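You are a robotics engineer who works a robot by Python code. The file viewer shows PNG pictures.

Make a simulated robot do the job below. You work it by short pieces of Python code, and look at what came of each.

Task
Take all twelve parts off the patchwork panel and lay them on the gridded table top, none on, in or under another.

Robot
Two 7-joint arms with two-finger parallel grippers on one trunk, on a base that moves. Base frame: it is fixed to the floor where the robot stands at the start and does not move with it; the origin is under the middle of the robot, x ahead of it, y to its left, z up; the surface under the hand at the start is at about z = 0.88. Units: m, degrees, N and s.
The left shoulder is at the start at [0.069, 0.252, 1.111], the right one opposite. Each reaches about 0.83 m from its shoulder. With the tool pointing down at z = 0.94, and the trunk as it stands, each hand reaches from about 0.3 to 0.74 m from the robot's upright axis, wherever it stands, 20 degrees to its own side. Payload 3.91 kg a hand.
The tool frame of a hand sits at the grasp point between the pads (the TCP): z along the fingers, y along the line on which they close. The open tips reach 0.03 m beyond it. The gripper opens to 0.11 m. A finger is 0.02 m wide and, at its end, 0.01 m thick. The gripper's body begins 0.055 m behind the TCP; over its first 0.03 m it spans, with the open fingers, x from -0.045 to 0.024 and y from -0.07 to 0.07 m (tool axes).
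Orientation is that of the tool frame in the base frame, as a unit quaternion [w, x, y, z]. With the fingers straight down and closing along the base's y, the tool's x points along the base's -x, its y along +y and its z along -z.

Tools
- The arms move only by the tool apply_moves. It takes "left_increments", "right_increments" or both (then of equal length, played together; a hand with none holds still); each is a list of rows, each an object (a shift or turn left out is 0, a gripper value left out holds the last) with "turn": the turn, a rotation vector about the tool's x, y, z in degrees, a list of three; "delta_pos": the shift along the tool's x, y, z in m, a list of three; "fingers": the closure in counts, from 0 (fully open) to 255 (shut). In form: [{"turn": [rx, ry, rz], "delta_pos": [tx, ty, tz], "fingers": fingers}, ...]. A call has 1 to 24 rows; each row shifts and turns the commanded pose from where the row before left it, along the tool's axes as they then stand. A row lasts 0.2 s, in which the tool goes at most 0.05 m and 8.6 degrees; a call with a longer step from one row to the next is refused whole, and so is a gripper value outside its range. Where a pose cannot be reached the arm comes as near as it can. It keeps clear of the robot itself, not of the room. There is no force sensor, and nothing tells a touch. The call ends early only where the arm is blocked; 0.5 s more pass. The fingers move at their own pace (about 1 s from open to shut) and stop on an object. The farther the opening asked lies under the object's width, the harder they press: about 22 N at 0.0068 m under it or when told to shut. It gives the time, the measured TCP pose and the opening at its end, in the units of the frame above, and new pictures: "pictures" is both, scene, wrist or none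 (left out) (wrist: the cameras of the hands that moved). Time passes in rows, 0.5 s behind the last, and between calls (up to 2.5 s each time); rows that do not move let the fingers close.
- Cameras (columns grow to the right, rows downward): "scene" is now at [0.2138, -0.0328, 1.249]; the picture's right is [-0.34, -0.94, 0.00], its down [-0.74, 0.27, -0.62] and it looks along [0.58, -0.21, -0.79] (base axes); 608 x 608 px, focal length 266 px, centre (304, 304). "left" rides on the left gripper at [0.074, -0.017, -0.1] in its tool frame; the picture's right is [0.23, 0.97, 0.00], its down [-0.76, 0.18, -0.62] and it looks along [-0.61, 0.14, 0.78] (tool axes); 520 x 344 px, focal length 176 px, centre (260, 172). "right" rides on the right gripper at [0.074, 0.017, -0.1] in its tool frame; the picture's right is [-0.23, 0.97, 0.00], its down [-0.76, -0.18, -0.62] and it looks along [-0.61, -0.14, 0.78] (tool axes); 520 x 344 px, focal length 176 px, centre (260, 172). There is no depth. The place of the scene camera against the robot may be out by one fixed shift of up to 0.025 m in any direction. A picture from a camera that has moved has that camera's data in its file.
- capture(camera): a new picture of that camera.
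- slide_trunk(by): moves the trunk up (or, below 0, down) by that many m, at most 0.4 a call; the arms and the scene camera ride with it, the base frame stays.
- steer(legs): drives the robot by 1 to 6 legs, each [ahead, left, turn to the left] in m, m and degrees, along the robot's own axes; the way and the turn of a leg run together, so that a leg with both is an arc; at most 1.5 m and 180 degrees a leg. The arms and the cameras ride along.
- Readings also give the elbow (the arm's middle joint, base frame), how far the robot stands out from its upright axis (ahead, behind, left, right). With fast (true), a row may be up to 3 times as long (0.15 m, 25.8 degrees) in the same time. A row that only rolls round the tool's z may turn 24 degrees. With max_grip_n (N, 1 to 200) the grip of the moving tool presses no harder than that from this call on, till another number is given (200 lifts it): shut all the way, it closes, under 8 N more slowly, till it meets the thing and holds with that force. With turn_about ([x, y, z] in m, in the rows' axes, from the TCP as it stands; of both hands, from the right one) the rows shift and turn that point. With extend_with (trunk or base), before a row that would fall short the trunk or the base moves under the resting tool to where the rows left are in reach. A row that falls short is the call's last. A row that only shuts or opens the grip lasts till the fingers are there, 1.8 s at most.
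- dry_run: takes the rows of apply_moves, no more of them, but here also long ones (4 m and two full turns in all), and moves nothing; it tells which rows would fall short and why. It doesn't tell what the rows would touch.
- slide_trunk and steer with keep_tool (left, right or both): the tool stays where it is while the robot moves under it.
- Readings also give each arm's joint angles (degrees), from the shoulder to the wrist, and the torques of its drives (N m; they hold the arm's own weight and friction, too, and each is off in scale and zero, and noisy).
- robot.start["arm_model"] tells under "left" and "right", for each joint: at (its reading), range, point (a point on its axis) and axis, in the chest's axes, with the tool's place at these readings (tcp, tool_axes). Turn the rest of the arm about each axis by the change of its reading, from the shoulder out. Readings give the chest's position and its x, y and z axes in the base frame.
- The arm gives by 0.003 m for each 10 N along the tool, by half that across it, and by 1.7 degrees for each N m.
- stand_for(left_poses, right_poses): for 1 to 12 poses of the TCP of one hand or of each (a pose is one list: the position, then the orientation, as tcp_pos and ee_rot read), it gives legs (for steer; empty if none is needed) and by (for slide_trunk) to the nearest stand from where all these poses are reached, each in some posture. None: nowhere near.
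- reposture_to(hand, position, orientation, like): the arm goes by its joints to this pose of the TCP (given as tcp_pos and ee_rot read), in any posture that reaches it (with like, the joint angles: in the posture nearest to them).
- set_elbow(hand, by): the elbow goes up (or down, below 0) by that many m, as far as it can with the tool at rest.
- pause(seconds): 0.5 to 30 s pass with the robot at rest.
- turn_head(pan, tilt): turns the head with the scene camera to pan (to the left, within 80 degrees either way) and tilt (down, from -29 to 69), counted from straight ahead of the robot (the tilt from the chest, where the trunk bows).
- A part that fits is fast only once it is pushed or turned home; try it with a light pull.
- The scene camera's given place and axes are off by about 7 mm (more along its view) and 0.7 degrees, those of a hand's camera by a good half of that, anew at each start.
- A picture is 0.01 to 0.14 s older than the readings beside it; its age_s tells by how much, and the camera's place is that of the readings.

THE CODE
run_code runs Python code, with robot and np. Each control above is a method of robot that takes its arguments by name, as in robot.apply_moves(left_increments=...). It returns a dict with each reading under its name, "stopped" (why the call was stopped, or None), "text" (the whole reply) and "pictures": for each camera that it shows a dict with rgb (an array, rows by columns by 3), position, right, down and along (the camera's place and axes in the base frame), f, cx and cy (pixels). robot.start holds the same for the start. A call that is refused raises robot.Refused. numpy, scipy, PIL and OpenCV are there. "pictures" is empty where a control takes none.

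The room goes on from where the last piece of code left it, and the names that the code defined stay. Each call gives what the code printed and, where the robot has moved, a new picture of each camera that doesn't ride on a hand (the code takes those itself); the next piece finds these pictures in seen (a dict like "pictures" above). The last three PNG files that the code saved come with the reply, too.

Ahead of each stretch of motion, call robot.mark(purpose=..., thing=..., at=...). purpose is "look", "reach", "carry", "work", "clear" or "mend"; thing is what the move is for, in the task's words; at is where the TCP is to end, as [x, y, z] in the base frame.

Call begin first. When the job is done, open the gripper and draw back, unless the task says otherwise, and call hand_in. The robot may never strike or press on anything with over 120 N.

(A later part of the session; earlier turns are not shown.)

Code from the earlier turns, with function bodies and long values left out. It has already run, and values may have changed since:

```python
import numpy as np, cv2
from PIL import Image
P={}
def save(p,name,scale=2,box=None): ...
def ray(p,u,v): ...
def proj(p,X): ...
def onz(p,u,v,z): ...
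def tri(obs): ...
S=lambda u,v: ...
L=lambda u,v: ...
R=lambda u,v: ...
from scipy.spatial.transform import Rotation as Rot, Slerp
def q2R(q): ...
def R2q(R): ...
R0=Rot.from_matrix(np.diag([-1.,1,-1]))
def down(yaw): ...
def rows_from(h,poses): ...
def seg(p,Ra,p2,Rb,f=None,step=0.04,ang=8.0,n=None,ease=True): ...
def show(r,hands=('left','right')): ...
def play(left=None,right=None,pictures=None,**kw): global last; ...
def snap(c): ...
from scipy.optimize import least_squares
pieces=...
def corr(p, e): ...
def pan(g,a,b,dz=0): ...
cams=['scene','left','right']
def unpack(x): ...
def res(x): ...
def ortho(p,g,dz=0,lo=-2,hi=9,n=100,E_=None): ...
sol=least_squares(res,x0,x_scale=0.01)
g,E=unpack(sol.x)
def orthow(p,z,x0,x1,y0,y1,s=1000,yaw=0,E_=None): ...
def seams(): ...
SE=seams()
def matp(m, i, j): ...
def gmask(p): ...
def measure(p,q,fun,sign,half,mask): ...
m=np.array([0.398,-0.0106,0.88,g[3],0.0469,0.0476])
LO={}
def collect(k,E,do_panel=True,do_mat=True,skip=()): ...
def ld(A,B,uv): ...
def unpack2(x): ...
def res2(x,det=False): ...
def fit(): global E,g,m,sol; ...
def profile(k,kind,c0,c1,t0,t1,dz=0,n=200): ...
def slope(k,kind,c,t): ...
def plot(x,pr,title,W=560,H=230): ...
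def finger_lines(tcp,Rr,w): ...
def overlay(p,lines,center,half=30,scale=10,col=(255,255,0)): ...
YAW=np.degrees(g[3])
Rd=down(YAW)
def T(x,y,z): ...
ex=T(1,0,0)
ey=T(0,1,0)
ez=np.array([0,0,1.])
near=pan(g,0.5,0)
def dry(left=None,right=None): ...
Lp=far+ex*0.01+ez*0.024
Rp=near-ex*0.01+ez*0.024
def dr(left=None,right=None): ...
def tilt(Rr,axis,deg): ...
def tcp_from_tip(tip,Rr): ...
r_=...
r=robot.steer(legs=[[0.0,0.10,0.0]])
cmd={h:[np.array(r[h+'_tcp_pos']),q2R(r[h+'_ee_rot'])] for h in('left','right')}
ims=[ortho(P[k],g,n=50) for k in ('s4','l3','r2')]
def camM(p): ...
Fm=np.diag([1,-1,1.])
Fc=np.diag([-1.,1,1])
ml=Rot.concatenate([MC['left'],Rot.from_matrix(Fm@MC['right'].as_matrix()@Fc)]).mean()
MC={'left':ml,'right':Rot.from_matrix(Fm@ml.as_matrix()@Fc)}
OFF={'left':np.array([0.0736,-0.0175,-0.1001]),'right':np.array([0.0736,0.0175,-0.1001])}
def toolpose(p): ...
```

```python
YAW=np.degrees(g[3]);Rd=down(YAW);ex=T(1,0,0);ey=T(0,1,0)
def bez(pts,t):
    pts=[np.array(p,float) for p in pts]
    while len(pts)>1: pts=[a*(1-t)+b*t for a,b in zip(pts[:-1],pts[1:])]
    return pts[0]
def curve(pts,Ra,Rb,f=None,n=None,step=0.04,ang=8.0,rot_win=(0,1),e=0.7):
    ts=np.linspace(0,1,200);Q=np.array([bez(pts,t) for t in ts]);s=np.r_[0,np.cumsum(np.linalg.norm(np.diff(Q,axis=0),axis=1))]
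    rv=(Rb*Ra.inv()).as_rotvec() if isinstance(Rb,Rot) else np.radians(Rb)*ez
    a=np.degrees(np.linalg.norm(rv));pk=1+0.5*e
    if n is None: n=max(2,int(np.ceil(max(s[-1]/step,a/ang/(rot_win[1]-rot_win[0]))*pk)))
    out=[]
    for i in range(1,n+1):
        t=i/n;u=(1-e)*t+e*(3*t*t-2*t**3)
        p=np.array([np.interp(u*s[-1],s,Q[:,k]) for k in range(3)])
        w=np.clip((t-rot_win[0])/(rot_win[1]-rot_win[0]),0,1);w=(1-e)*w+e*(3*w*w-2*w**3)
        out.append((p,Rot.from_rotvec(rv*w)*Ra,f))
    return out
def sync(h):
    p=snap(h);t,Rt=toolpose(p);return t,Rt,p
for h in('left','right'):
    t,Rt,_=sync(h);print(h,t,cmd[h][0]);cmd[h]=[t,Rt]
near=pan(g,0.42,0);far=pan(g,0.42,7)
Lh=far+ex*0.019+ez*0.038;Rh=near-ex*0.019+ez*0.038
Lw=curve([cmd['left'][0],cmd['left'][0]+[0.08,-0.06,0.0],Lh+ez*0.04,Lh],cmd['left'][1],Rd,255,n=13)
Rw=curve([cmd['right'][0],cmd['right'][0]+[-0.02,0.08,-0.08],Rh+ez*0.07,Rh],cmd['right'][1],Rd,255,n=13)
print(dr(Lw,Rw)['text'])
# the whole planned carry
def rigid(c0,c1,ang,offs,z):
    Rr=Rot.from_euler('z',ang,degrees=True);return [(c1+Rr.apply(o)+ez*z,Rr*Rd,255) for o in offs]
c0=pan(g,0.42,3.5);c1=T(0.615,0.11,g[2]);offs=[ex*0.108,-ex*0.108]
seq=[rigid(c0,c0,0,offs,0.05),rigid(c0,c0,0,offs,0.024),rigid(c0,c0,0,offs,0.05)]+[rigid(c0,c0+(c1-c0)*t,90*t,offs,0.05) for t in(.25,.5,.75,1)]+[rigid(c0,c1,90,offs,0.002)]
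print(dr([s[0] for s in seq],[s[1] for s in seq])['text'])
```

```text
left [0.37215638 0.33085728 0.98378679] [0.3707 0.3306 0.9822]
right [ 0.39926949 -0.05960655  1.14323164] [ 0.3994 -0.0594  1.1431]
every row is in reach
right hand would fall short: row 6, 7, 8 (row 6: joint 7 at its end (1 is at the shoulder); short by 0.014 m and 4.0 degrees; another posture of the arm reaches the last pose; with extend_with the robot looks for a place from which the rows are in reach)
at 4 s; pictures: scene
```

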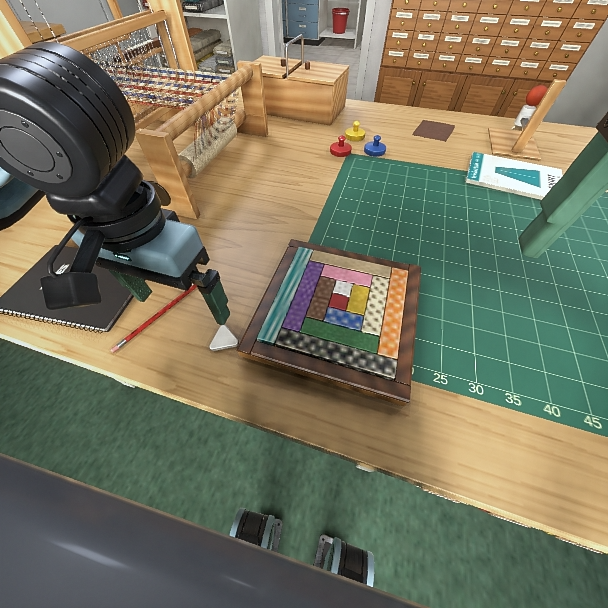

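```python
offs=[-ex*0.108,ex*0.108]
Lh=near-ex*0.019+ez*0.038;Rh=far+ex*0.019+ez*0.038
pre=([(Lh+ez*.01,Rd,255),(Lh,Rd,255)],[(np.array([0.5,0.06,1.03]),Rd,255),(Rh,Rd,255)])
for c1,ang in((T(0.615,0.11,g[2]),-90),(T(0.41,-0.10,g[2]),-90)):
    seq=[rigid(c0,c0,0,offs,0.024),rigid(c0,c0,0,offs,0.05)]+[rigid(c0,c0+(c1-c0)*t,ang*t,offs,0.05) for t in(.25,.5,.75,1)]+[rigid(c0,c1,ang,offs,-0.002)]
    print(dr(pre[0]+[s[0] for s in seq],pre[1]+[s[1] for s in seq])['text'])
for d in(0.01,0.02,0.03,0.05):
    print(d,dr(None,pre[1]+[(Rh+[d*0.8,d*0.6,-0.014],Rd,255)])['text'])
```

```text
right hand would fall short: row 2, 3, 4 (row 2: the arm would meet the robot's body; short by 0.015 m and 0.0 degrees; another posture of the arm reaches the last pose; with extend_with the robot looks for a place from which the rows are in reach)
right hand would fall short: row 2, 3, 4 (row 2: the arm would meet the robot's body; short by 0.015 m and 0.0 degrees; another posture of the arm reaches the last pose; with extend_with the robot looks for a place from which the rows are in reach)
0.01 right hand would fall short: row 2, 3 (row 2: the arm would meet the robot's body; short by 0.015 m and 0.0 degrees; no clear posture reaches the last pose from here; it does with the base 0.1 m ahead and 0.0 to the left; it does with the tool turned by [10.0, -11.0, 0.0] degrees about the base axes; with extend_with the robot looks for a place from which the rows are in reach)
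0.02 right hand would fall short: row 2, 3 (row 2: the arm would meet the robot's body; short by 0.015 m and 0.0 degrees; no clear posture reaches the last pose from here; it does with the base 0.1 m ahead and 0.0 to the left; it does with the tool turned by [30.0, -2.0, 0.0] degrees about the base axes; with extend_with the robot looks for a place from which the rows are in reach)
0.03 right hand would fall short: row 2, 3 (row 2: the arm would meet the robot's body; short by 0.015 m and 0.0 degrees; no clear posture reaches the last pose from here; it does with the base 0.1 m ahead and 0.0 to the left; it does with the tool turned by [20.0, -22.0, 0.0] degrees about the base axes; with extend_with the robot looks for a place from which the rows are in reach)
0.05 right hand would fall short: row 2, 3 (row 2: the arm would meet the robot's body; short by 0.015 m and 0.0 degrees; no clear posture reaches the last pose from here; it does with the base 0.071 m ahead and 0.071 to the left; it does with the tool turned by [20.0, -22.0, 0.0] degrees about the base axes; with extend_with the robot looks for a place from which the rows are in reach)
at 4 s; pictures: scene
```

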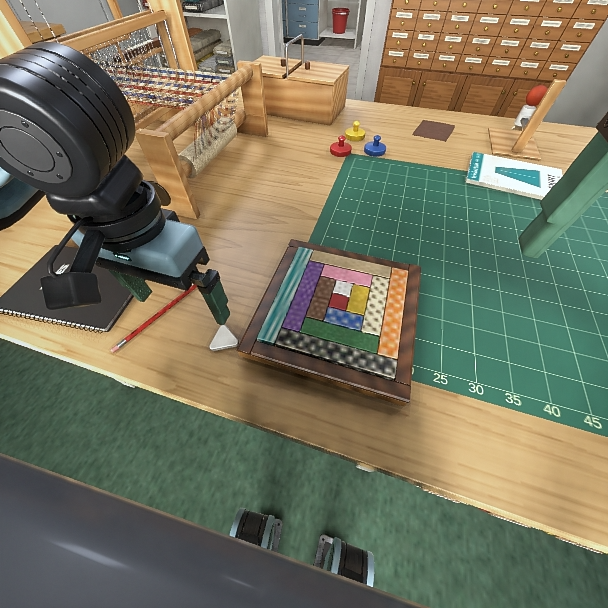

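```python
Lh=far+ex*0.019+ez*0.038;Rh=near-ex*0.019+ez*0.038
def pair(c,ang,z,yl,yr,half=0.108):
    Rr=Rot.from_euler('z',ang,degrees=True)
    return (c+Rr.apply(ex*half)+ez*z,down(YAW+yl+ang),255),(c-Rr.apply(ex*half)+ez*z,down(YAW+yr+ang),255)
for yl in(0,-179):
  for c1 in(T(0.615,0.11,g[2]),T(0.41,-0.10,g[2])):
    preL=[((cmd['left'][0]+Lh)/2+ez*.02,down(YAW+yl/2),255),(Lh,down(YAW+yl),255)];preR=[(np.array([0.37,0.06,1.04]),down(YAW-90),255),(Rh,down(YAW-180),255)]
    seq=[pair(c0,0,0.024,yl,-180),pair(c0,0,0.05,yl,-180)]+[pair(c0+(c1-c0)*t,90*t,0.05,yl,-180) for t in(.25,.5,.75,1)]+[pair(c1,90,-0.002,yl,-180)]
    print(yl,c1.round(3),dr(preL+[s[0] for s in seq],preR+[s[1] for s in seq])['text'])
```

```text
0 [0.62  0.078 0.913] every row is in reach
0 [ 0.404 -0.121  0.913] left hand would fall short: row 9 (row 9: the arm would meet the robot's body; short by 0.044 m and 0.0 degrees; the last pose is in reach with the trunk moved by 0.05 m; with extend_with the robot looks for a place from which the rows are in reach)
-179 [0.62  0.078 0.913] every row is in reach
-179 [ 0.404 -0.121  0.913] every row is in reach
at 4 s; pictures: scene
```

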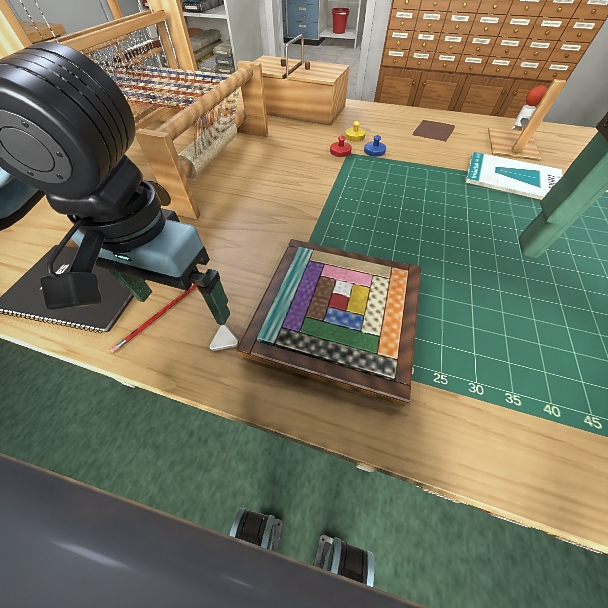

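```python
def curve2(pts,Ra,dyaw,Rb,f,n,pos_win=(0,1),rot_win=(0,1),e=0.8,er=0.25):
    ts=np.linspace(0,1,200);Q=np.array([bez(pts,t) for t in ts]);s=np.r_[0,np.cumsum(np.linalg.norm(np.diff(Q,axis=0),axis=1))]
    Rz=lambda a:Rot.from_euler('z',a,degrees=True)
    rest=(Rb*(Rz(dyaw)*Ra).inv()).as_rotvec();out=[]
    for i in range(1,n+1):
        t=i/n;w=np.clip((t-pos_win[0])/(pos_win[1]-pos_win[0]),0,1);u=(1-e)*w+e*(3*w*w-2*w**3)
        p=np.array([np.interp(u*s[-1],s+np.arange(200)*1e-12,Q[:,k]) for k in range(3)]) if s[-1]>1e-6 else Q[-1]
        w=np.clip((t-rot_win[0])/(rot_win[1]-rot_win[0]),0,1);w=(1-er)*w+er*(3*w*w-2*w**3)
        out.append((p,Rot.from_rotvec(rest*w)*Rz(dyaw*w)*Ra,f))
    return out
R180=down(YAW-180)
Lw=curve2([cmd['left'][0],cmd['left'][0]+[0.1,-0.03,0.01],Lh+ez*0.05,Lh],cmd['left'][1],-180,R180,255,24,pos_win=(0,0.8))
Rw=curve2([cmd['right'][0],cmd['right'][0]+[-0.04,0.08,-0.08],Rh+[0,-0.03,0.07],Rh],cmd['right'][1],-183,R180,255,24)
print(dr(Lw,Rw)['text'],[round(float(np.linalg.norm(a[0]-b[0])),2) for a,b in zip(Lw,Rw)])
robot.mark(purpose="reach",thing="teal strip",at=Rh.tolist())
r=play(Lw,Rw)
def look(names=('left','right','scene')):
    out={}
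    for c in names:
        p=snap(c);out[c]=p
        if c!='scene':
            t,Rt=toolpose(p);p['T']=t;p['RT']=Rt
            print(c,'true-cmd mm',np.round((t-cmd[c][0])*1000,2),'deg',np.round((Rt*cmd[c][1].inv()).as_rotvec(degrees=True),2),'tip',(t+Rt.apply([0,0,.03])).round(4))
    return out
V=look();save(V['left'],'l.png',2);save(V['right'],'r.png',2)
```

```text
every row is in reach [0.42, 0.41, 0.4, 0.38, 0.36, 0.35, 0.33, 0.31, 0.29, 0.27, 0.26, 0.24, 0.24, 0.23, 0.23, 0.24, 0.24, 0.24, 0.24, 0.24, 0.24, 0.24, 0.24, 0.24]
left [0.5823, 0.2142, 0.9509] err mm [-1.  -1.3  0.2] rot err [0.3 0.1 0.3] w 0.0002 q [119.1, 22.1, -85.5, 78.6, 89.3, -94.8, -126.2] tau [21.56, 0.99, 7.82, 0.51, -0.08, -0.19, -0.05]
right [0.3487, 0.2282, 0.9515] err mm [1.2 0.5 0.8] rot err [ 0.1  0.2 -0. ] w 0.0 q [142.4, -9.5, -104.6, 96.6, -67.5, 70.2, 102.1] tau [15.09, 4.32, 7.15, -3.64, 0.1, 0.19, -0.18]
t 9.6 stopped None chest [0.0521, 0.1031, 1.1217] base [-0.0008, 0.104, -0.2]
left true-cmd mm [-0.11 -1.54  0.45] deg [0.16 0.09 0.07] tip [0.5831 0.2141 0.9212]
right true-cmd mm [0.81 0.88 1.23] deg [0.23 0.14 0.18] tip [0.3482 0.2287 0.922 ]
at 10 s; pictures: scene, l.png, r.png
```

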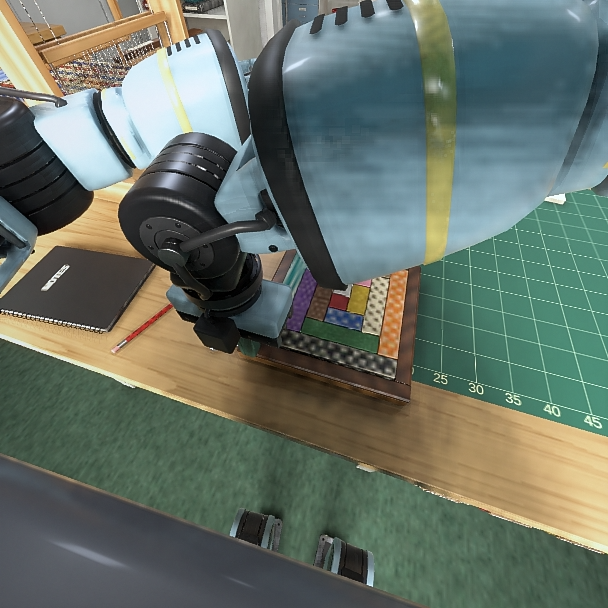

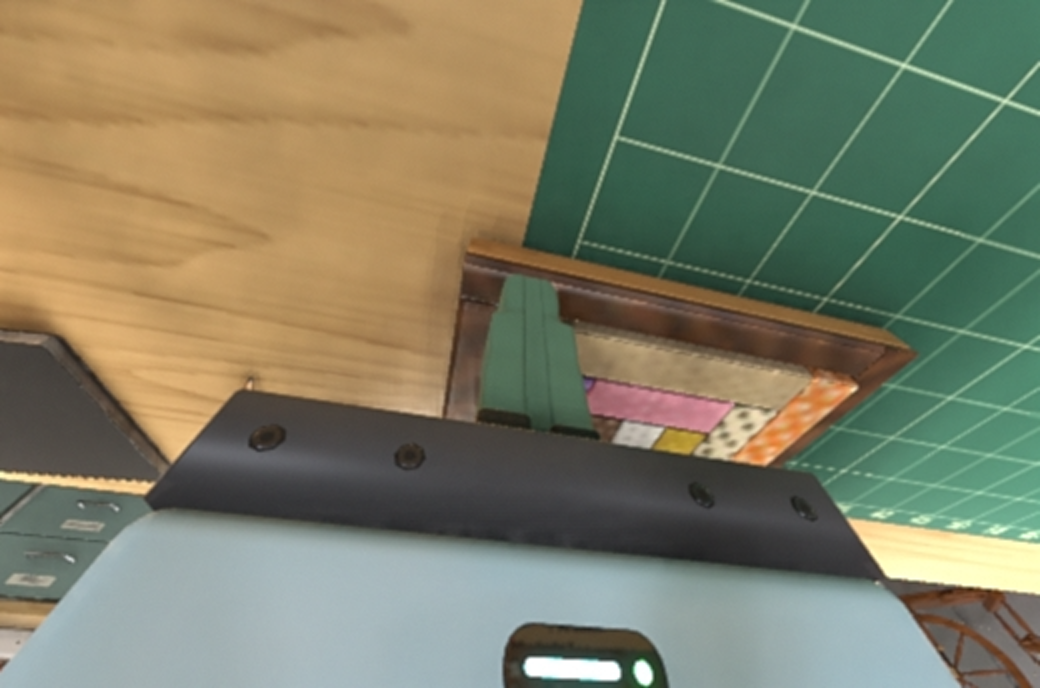

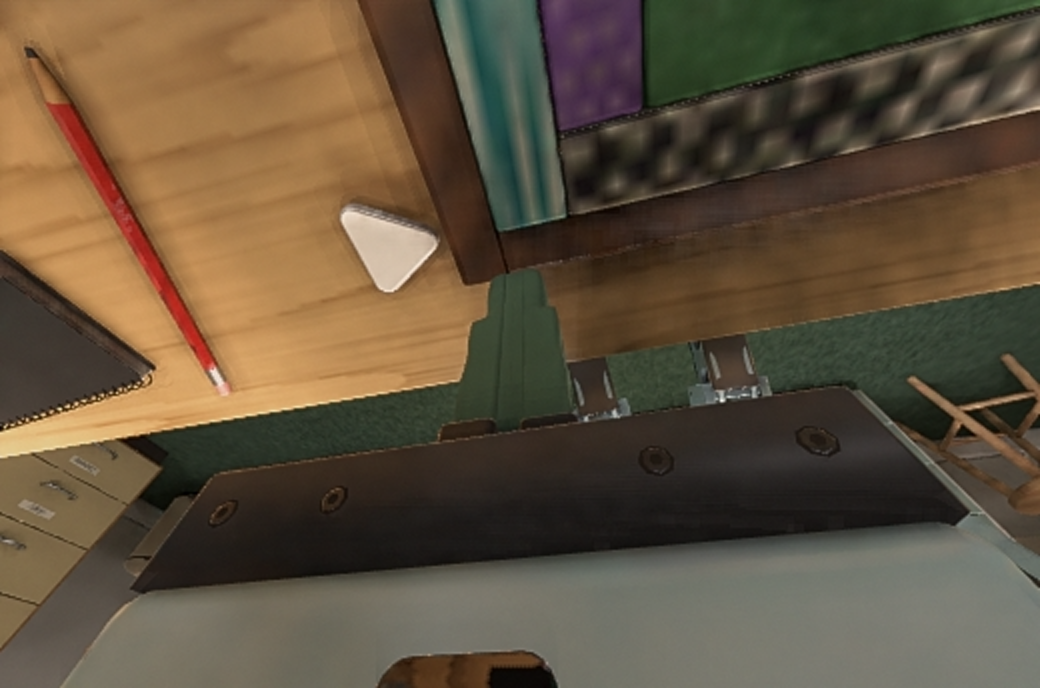

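```python
def cmask(cam):
    m_=np.ones((344,520),'u1')
    pl=np.array([(0,344),(70,245),(118,192),(234,200),(236,155),(248,134),(282,136),(305,215),(410,232),(450,285),(520,344)])
    if cam=='right': pl=np.c_[520-pl[:,0],pl[:,1]-4]
    cv2.fillPoly(m_,[pl.astype('i4')],0);return cv2.erode(m_,np.ones((7,7),'u1'))
P['l4']=V['left'];P['r3']=V['right'];P['s5']=V['scene']
P['l4']['mask']=cmask('left');P['r3']['mask']=cmask('right')
def boxlines(a0,a1,b0,b1,dz=0,gap=0.0):
    c=[pan(g,a,b,dz) for a,b in((a0,b0),(a1,b0),(a1,b1),(a0,b1))];return [(c[i],c[(i+1)%4]) for i in range(4)]
def model_lines():
    Ls=[]
    for v in pieces.values(): Ls+=boxlines(*v)
    return Ls+boxlines(-0.8,7.8,-0.8,7.8,-0.0072)
def ov3():
    ims=[]
    for k,h in(('l4','l4'),('r3','r3'),('s5','r3')):
        Ls=finger_lines(P[h]['T'],P[h]['RT'],0)+model_lines()
        ims.append(overlay(P[k],Ls,P[h]['T']+P[h]['RT'].apply([0,0,.03]),45 if k!='s5' else 27,6 if k!='s5' else 10))
    return np.hstack(ims)
a_=ov3()
for it in range(2):
    for k in('l4','r3','l3'): collect(k,E)
    fit()
Image.fromarray(np.vstack([a_,ov3()])).save('o.png')
```

```text
g [ 0.46202  0.13453  0.91278 -0.05217  0.02835] -2.9889111092992917 m [ 0.39835 -0.01029  0.88101 -0.05285  0.04664  0.04772] -3.0279979662764345
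{'scene': (array([ 2.5, -9.7, -7.9]), array([-0.39,  0.09,  0.58])), 'left': (array([ 6.5, -0.9, -0. ]), array([ 0.01, -0.45,  0.07])), 'right': (array([ 0.6, -0.2,  1.1]), array([ 0.04,  0.01, -0.23]))}
{('scene', 'p'): (48, 0.13), ('scene', 'm'): (203, 0.1), ('s2', 'p'): (47, 0.12), ('s2', 'm'): (134, 0.14), ('left', 'p'): (33, 0.24), ('left', 'm'): (56, 0.16), ('l2', 'p'): (13, 0.14), ('l2', 'm'): (14, 0.13), ('right', 'p'): (45, 0.09), ('right', 'm'): (127, 0.11), ('s4', 'p'): (47, 0.12), ('s4', 'm'): (100, 0.17), ('l3', 'p'): (19, 0.74), ('l3', 'm'): (5, 0.43), ('r2', 'p'): (38, 0.11), ('r2', 'm'): (129, 0.09), ('l4', 'p'): (4, 0.09), ('l4', 'm'): (13, 0.15), ('r3', 'p'): (2, 0.96)}
sd mm [0.14 0.18 1.83 1.04 0.02 0.18 0.24 1.83 0.56 0.04 0.03]
g [ 0.46202  0.13451  0.91266 -0.05219  0.02835] -2.99048062693774 m [ 0.39834 -0.01031  0.88091 -0.05286  0.04664  0.04772] -3.0287088118851058
{'scene': (array([ 2.5, -9.6, -7.8]), array([-0.39,  0.09,  0.58])), 'left': (array([ 6.5, -1. ,  0. ]), array([ 0.  , -0.45,  0.07])), 'right': (array([ 0.6, -0.2,  1.2]), array([ 0.05,  0.  , -0.23]))}
{('scene', 'p'): (48, 0.13), ('scene', 'm'): (203, 0.1), ('s2', 'p'): (47, 0.12), ('s2', 'm'): (134, 0.14), ('left', 'p'): (33, 0.24), ('left', 'm'): (56, 0.17), ('l2', 'p'): (13, 0.12), ('l2', 'm'): (14, 0.12), ('right', 'p'): (45, 0.09), ('right', 'm'): (127, 0.11), ('s4', 'p'): (47, 0.12), ('s4', 'm'): (100, 0.17), ('l3', 'p'): (19, 0.61), ('l3', 'm'): (5, 0.46), ('r2', 'p'): (38, 0.11), ('r2', 'm'): (129, 0.09), ('l4', 'p'): (4, 0.11), ('l4', 'm'): (13, 0.15), ('r3', 'p'): (3, 1.88)}
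sd mm [0.14 0.18 1.83 1.04 0.02 0.18 0.24 1.83 0.56 0.04 0.03]
at 10 s; pictures: o.png
```

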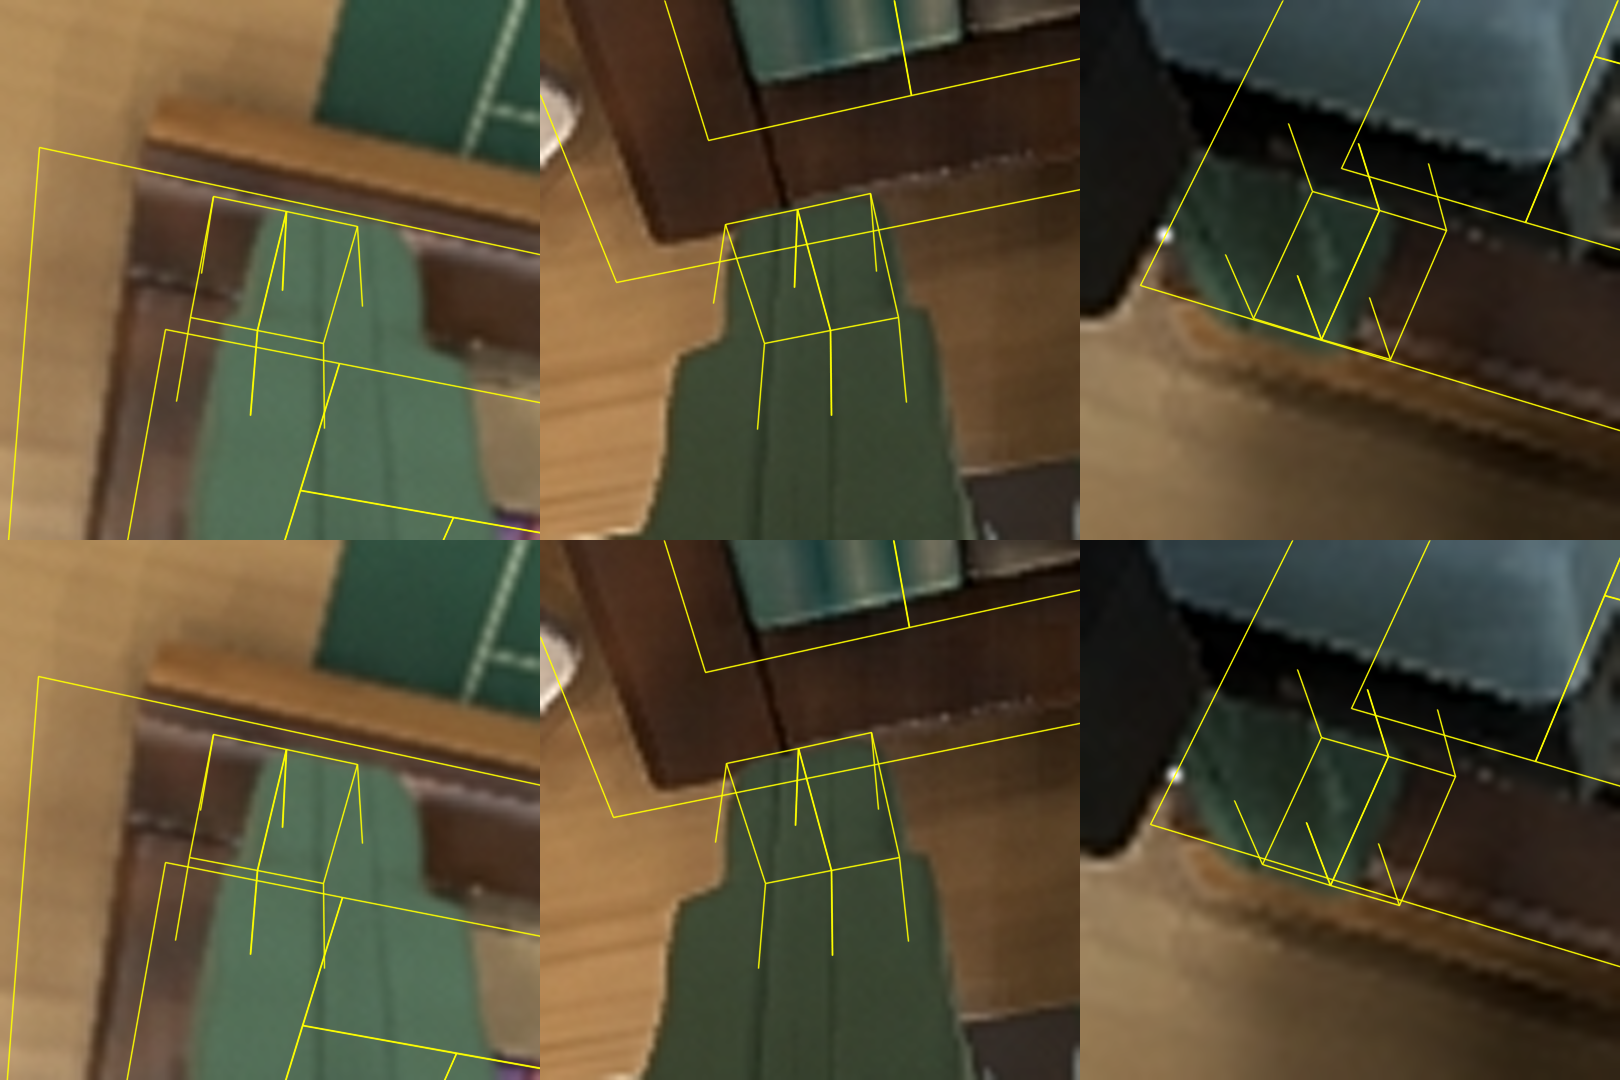

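```python
save(P['l4'],'l.png',6,(220,110,470,245))
save(P['r3'],'r.png',6,(200,0,400,180))
save(P['s5'],'s.png',6,(220,270,430,410))
```

```text
at 10 s; pictures: l.png, r.png, s.png
```

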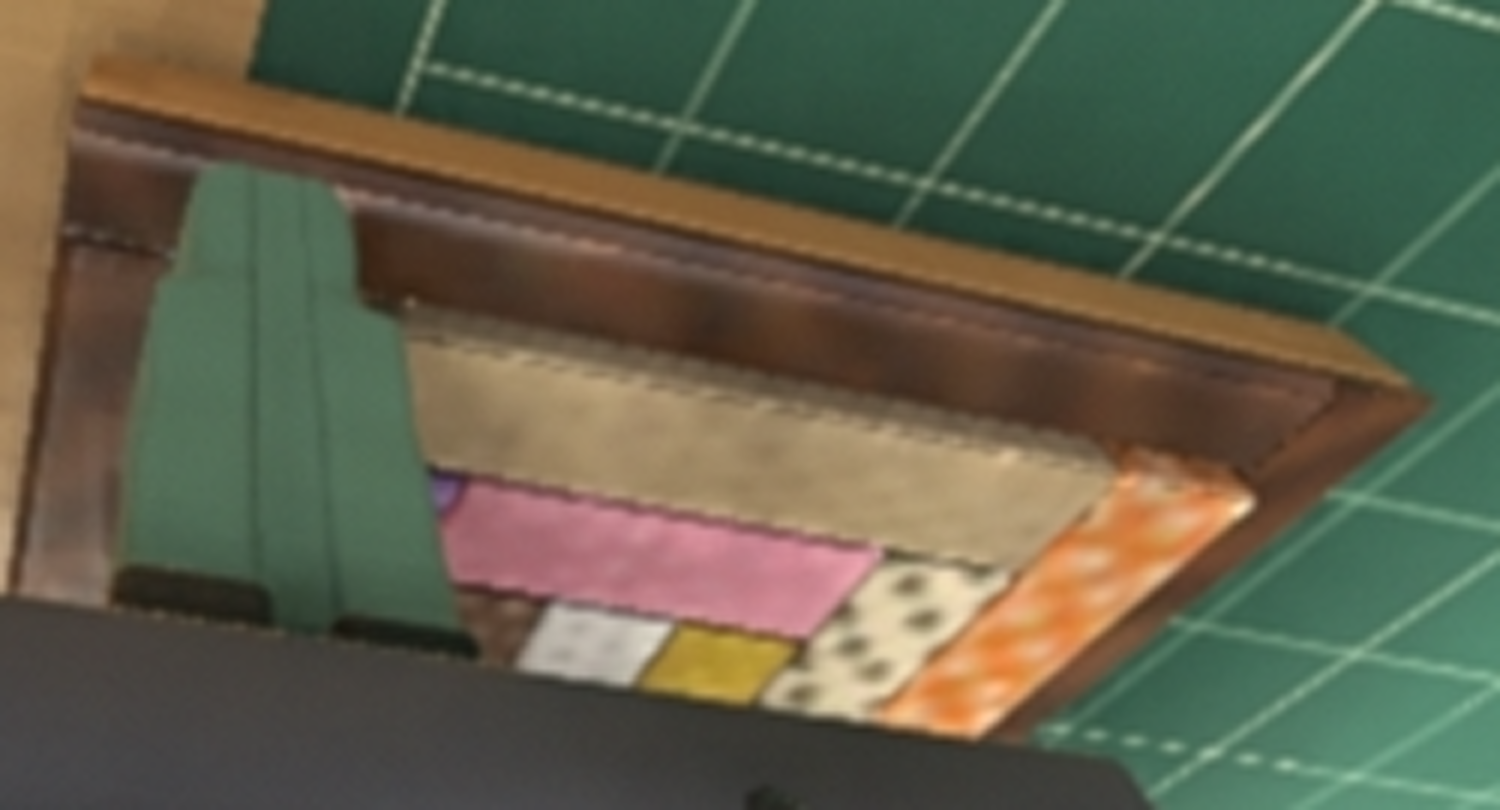

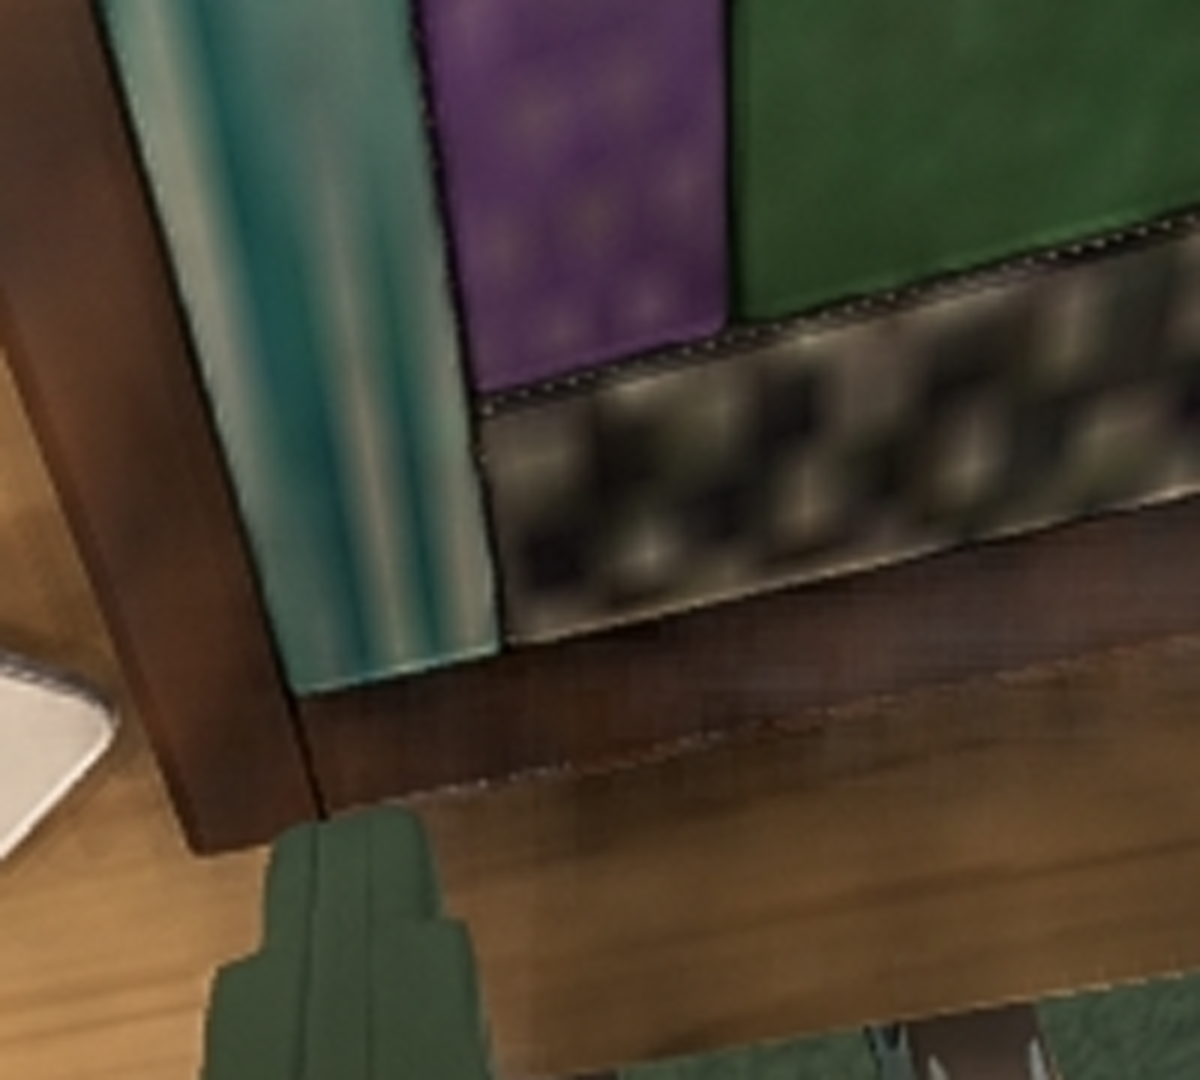

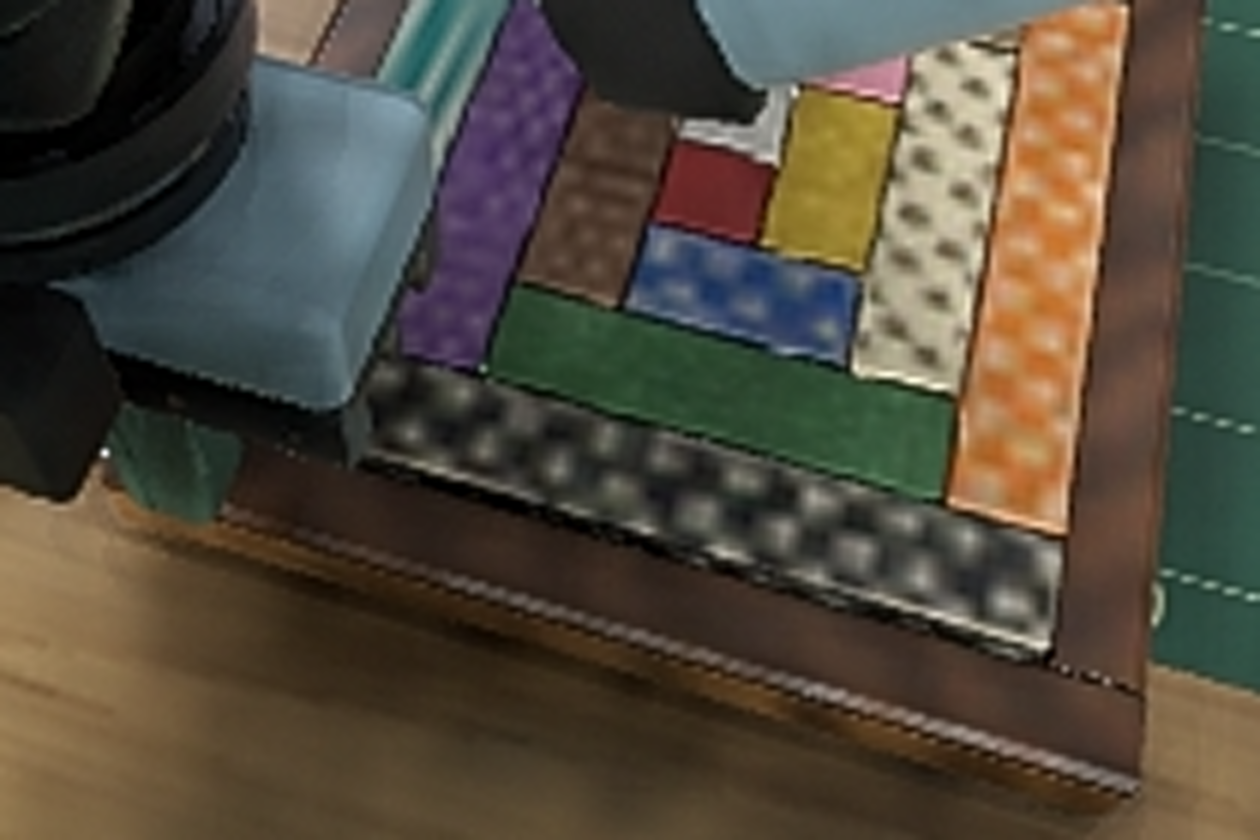

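```python
for k in('left','l2','l3','right','r2'): P[k]['T'],P[k]['RT']=toolpose(P[k])
PO={'l4':[(a,b,u/6+220,v/6+110) for a,b,u,v in((5,6,885,549),(5,5,808,640),(4,5,676,620),(3,5,552,598),(6,6,1012,570),(2,6,465,479))],
    'r3':[(a,b,u/6+200,v/6) for a,b,u,v in((0.02,0.02,296,697),(1,0.02,503,651),(1,1,474,402),(2,1,730,333))]}
# finger points: view, hand view, sx, sy(open side), u, v, sd
FO=[('l4','l4',1,0,278/6+220,171/6+110,0.4),('r3','r3',1,0,343/6+200,812/6,0.4),('s5','r3',-1,0,178/6+220,516/6+270,0.8)]
for k in('l4','r3'): LO.pop(k,None)
LO.pop('l3',None)
save(P['l2'],'l.png',8,(160,105,360,185));save(P['r2'],'r.png',8,(160,105,360,185))
a_=cv2.resize(P['s4']['rgb'][255:335,110:240],None,fx=8,fy=8,interpolation=cv2.INTER_CUBIC)
b_=cv2.resize(P['s4']['rgb'][200:280,500:570],None,fx=8,fy=8,interpolation=cv2.INTER_CUBIC)
Image.fromarray(np.hstack([a_,b_])).save('s.png')
fp=np.array([0.03,0.01,0.055])
def res3(x,det=False):
    g,m,E=unpack2(x);fp=x[29:32];out=[res2(x[:29])];D={}
    for k,o in PO.items():
        o=np.array(o);q=corr(P[k],E[P[k]['cam']]);D[k]=proj(q,pan(g,o[:,0],o[:,1]))-o[:,2:];out.append(D[k].ravel()/0.3)
    for i,(k,h,sx,sy,u,v,sd) in enumerate(FO):
        q=corr(P[k],E[P[k]['cam']]);D[i,k]=proj(q,P[h]['T']+P[h]['RT'].apply([sx*fp[1],sy*fp[2],fp[0]]))-[u,v];out.append(D[i,k]/sd)
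    out.append((fp-[0.03,0.01,0.055])/[0.0004,0.0004,0.003])
    return D if det else np.concatenate(out)
def fit():
    global g,m,E,sol,fp
    x=np.r_[g,m,*[E[c] for c in cams],fp]
    sol=least_squares(res3,x,x_scale=0.01);g,m,E=unpack2(sol.x);fp=sol.x[29:]
    print('g',g.round(5),np.degrees(g[3]),'m',m.round(5),np.degrees(m[3]),'fp',fp);print({c:(np.round(E[c][:3]*1000,1),np.round(np.degrees(E[c][3:]),2)) for c in cams})
    print({k:(len(v),round(float(np.median(np.abs(v))),2)) for k,v in res2(sol.x[:29],True).items()})
    print({k:v.round(1).tolist() for k,v in res3(sol.x,True).items()})
    C=np.linalg.inv(sol.jac.T@sol.jac);print('sd mm',(np.sqrt(np.diag(C))[:11]*1000).round(2))
fit()
```

```text
g [ 0.46248  0.12926  0.90819 -0.05996  0.02805] -3.435386934086349 m [ 0.39928 -0.01141  0.87423 -0.05944  0.04654  0.0477 ] -3.4056824065486566 fp [0.03004698 0.01096406 0.055     ]
{'scene': (array([ 5.5, -6.8, -1.9]), array([-0.43,  0.29,  0.91])), 'left': (array([-0.3, -5. ,  5.7]), array([-0.12, -0.43,  0.41])), 'right': (array([-1.3, -0.9,  7.7]), array([ 0.47, -0.35, -0.02]))}
{('scene', 'p'): (48, 0.28), ('scene', 'm'): (203, 0.15), ('s2', 'p'): (47, 0.23), ('s2', 'm'): (134, 0.25), ('left', 'p'): (33, 0.21), ('left', 'm'): (56, 0.17), ('l2', 'p'): (13, 0.67), ('l2', 'm'): (14, 0.39), ('right', 'p'): (45, 0.46), ('right', 'm'): (127, 0.18), ('s4', 'p'): (47, 0.63), ('s4', 'm'): (100, 0.17), ('r2', 'p'): (38, 0.15), ('r2', 'm'): (129, 0.16)}
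{'l4': [[0.1, 0.0], [-0.8, -0.2], [0.3, -0.3], [-0.7, -0.2], [0.6, 0.4], [-0.1, -0.9]], 'r3': [[0.3, -0.6], [0.4, -0.7], [-0.4, 0.6], [-0.5, 1.2]], (0, 'l4'): [-1.1, 0.4], (1, 'r3'): [1.8, -0.3], (2, 's5'): [-0.7, 0.0]}
sd mm [0.13 0.11 0.86 1.07 0.03 0.2  0.23 0.87 0.52 0.05 0.03]
at 10 s; pictures: l.png, r.png, s.png
```

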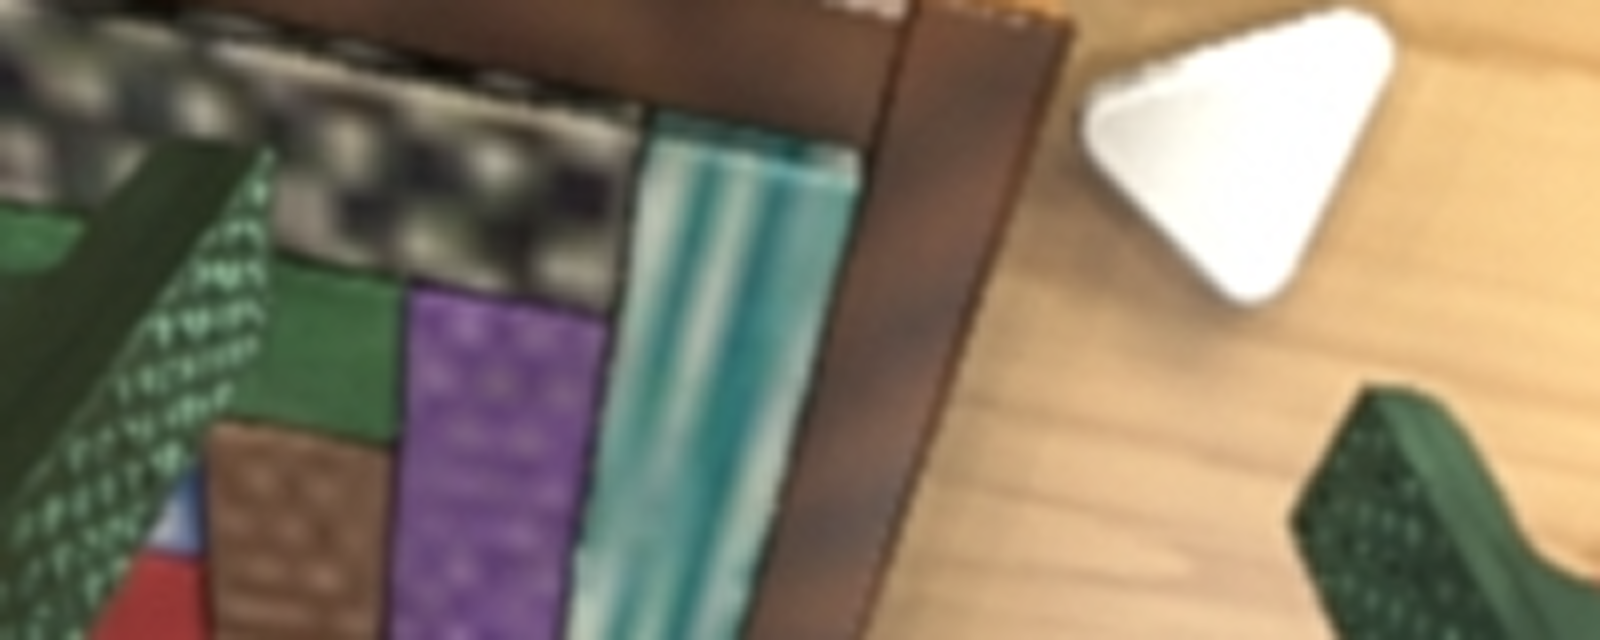

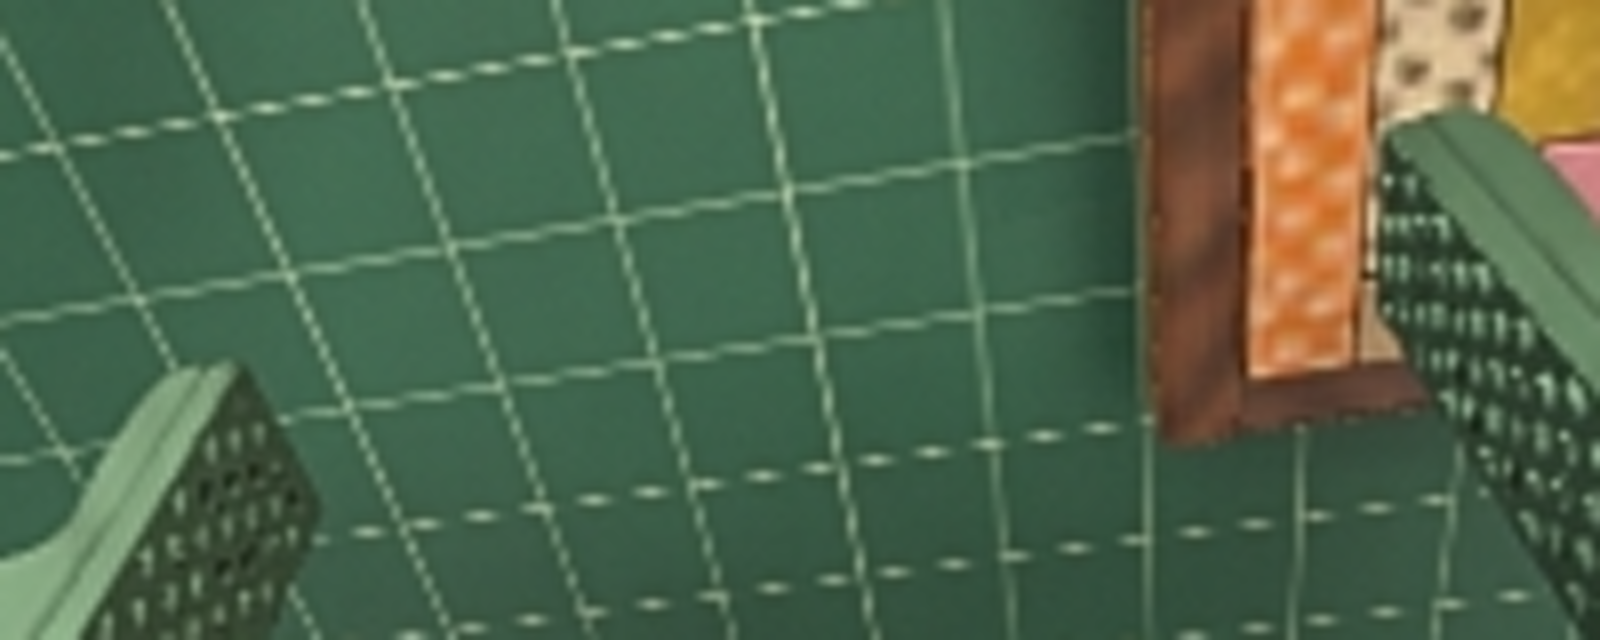

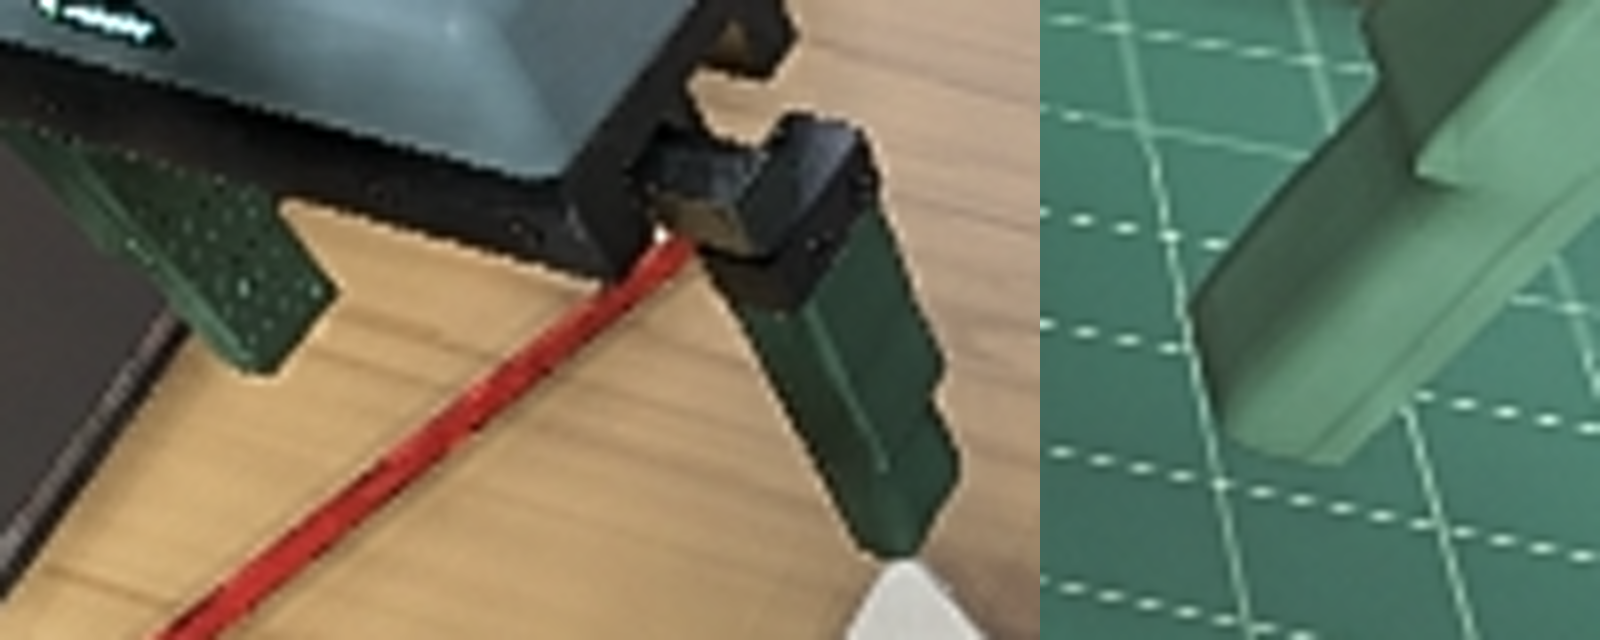

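```python
def view_res(k,q,g,m,rob=True):
    out=[]
    if k in LO:
        po,mo=LO[k]
        if len(po):
            ka=po[:,0]>0;f=lambda t:pan(g,np.where(ka,po[:,1],po[:,2]+t),np.where(ka,po[:,2]+t,po[:,1]))
            out.append(ld(proj(q,f(0)),proj(q,f(1)),po[:,3:]))
        if len(mo):
            ka=mo[:,0]>0;f=lambda t:matp(m,mo[:,1]+t*ka,mo[:,2]+t*(~ka))
            out.append(ld(proj(q,f(0)),proj(q,f(1)),mo[:,3:]))
    if k in PO:
        o=np.array(PO[k]);out.append((proj(q,pan(g,o[:,0],o[:,1]))-o[:,2:]).ravel())
    v=np.concatenate(out)/0.3
    return np.sign(v)*np.sqrt(4*np.log1p(v*v/4)) if rob else v*0.3
def collect_q(k,q,do_mat=True,irange=range(0,8)):
    p=P[k];mask=p['mask'] if 'mask' in p else gmask(p);po=[];mo=[]
    for kind,c,o in SE:
        fun=(lambda s,t:pan(g,c+s,o+t)) if kind=='a' else (lambda s,t:pan(g,o+t,c+s))
        r_=measure(p,q,fun,-1,0.15,mask)
        if r_: po.append((kind=='a',c,o,*r_[0]))
    for i in (irange if do_mat else []):
        for j in range(-5,12):
            if j<0 and i<4: continue
            for kind in(0,1):
                fun=(lambda s,t:matp(m,i+t,j+s)) if kind else (lambda s,t:matp(m,i+s,j+t))
                r_=measure(p,q,fun,1,0.2,mask)
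                if r_ and r_[1]>4: mo.append((kind,i,j,*r_[0]))
    LO[k]=(np.array(po,float).reshape(-1,5),np.array(mo,float).reshape(-1,5))
for k in('l4','r3','l3'): collect_q(k,corr(P[k],E[P[k]['cam']]))
keys=['scene','s2','s4','left','l2','l3','l4','right','r2','r3']
def resv(x):
    g_,m_=x[:5],x[5:11];out=[]
    for i,k in enumerate(keys):
        e=x[11+6*i:17+6*i];out+= [view_res(k,corr(P[k],e),g_,m_),e/([.008]*3+[.012]*3)]
    return np.concatenate(out)
x=np.r_[g,m,*[E[P[k]['cam']] for k in keys]]
sv=least_squares(resv,x,x_scale=0.01);x=sv.x;print(x[:5],x[5:11])
sd=np.sqrt(np.diag(np.linalg.inv(sv.jac.T@sv.jac)))
for i,k in enumerate(keys):
    e=x[11+6*i:17+6*i];M=camM(P[k]);v=view_res(k,corr(P[k],e),x[:5],x[5:11],False)
    print(k.ljust(6),len(v),np.median(abs(v)).round(2),'cam',(e[:3]*1e3).round(1),np.degrees(e[3:]).round(2),'base',(M.apply(e[:3])*1e3).round(1),np.degrees(M.apply(e[3:])).round(2))
```

```text
[ 0.45987045  0.13158972  0.91422984 -0.04980252  0.02785646] [ 0.3977227  -0.01118696  0.88292156 -0.05108651  0.04587102  0.04691656]
scene  251 0.12 cam [ 1.7 -8.6 -2.8] [-0.36  0.05  0.5 ] base [ 4.2 -3.4  7.5] [ 0.37  0.25 -0.43]
s2     181 0.13 cam [ 4.3 -8.4 -3.2] [-0.36  0.04  0.49] base [ 6.  -2.9  7.4] [ 0.14  0.41 -0.43]
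s4     147 0.13 cam [ 6.7 -7.3 -3.3] [-0.27  0.    0.49] base [ 5.7 -5.3  6.9] [ 0.2   0.33 -0.41]
left   89 0.13 cam [ 0.7 -3.5 -0.8] [-0.24 -0.05  0.17] base [-3.3 -0.1 -1.5] [ 0.12 -0.22 -0.16]
l2     27 0.1 cam [ 1.3 -2.5 -0.6] [-0.12 -0.13 -0.02] base [-2.5  0.9 -1.1] [-0.09 -0.14 -0.06]
l3     25 0.1 cam [-1.4 -4.8 -0.8] [-0.27 -0.08 -0.02] base [-4.  -2.1 -2.3] [-0.03 -0.28 -0.03]
l4     53 0.15 cam [-5.1 -0.4  2.1] [-0.43 -0.38 -0.18] base [-1.9  4.9 -1.9] [ 0.32  0.5  -0.1 ]
right  172 0.09 cam [ 2.7 -2.4  4.1] [ 0.04  0.02 -0.35] base [ 1.3  2.5 -4.7] [-0.19  0.08  0.28]
r2     167 0.11 cam [ 1.2 -2.9  5.2] [-0.01  0.04 -0.31] base [ 1.2  0.9 -5.8] [-0.16  0.03  0.27]
r3     15 0.17 cam [-2.6  3.3  8.3] [0.29 0.31 0.07] base [-6.7  4.7 -4.4] [-0.35 -0.2   0.14]
at 10 s; pictures: none, as the robot has not moved
```

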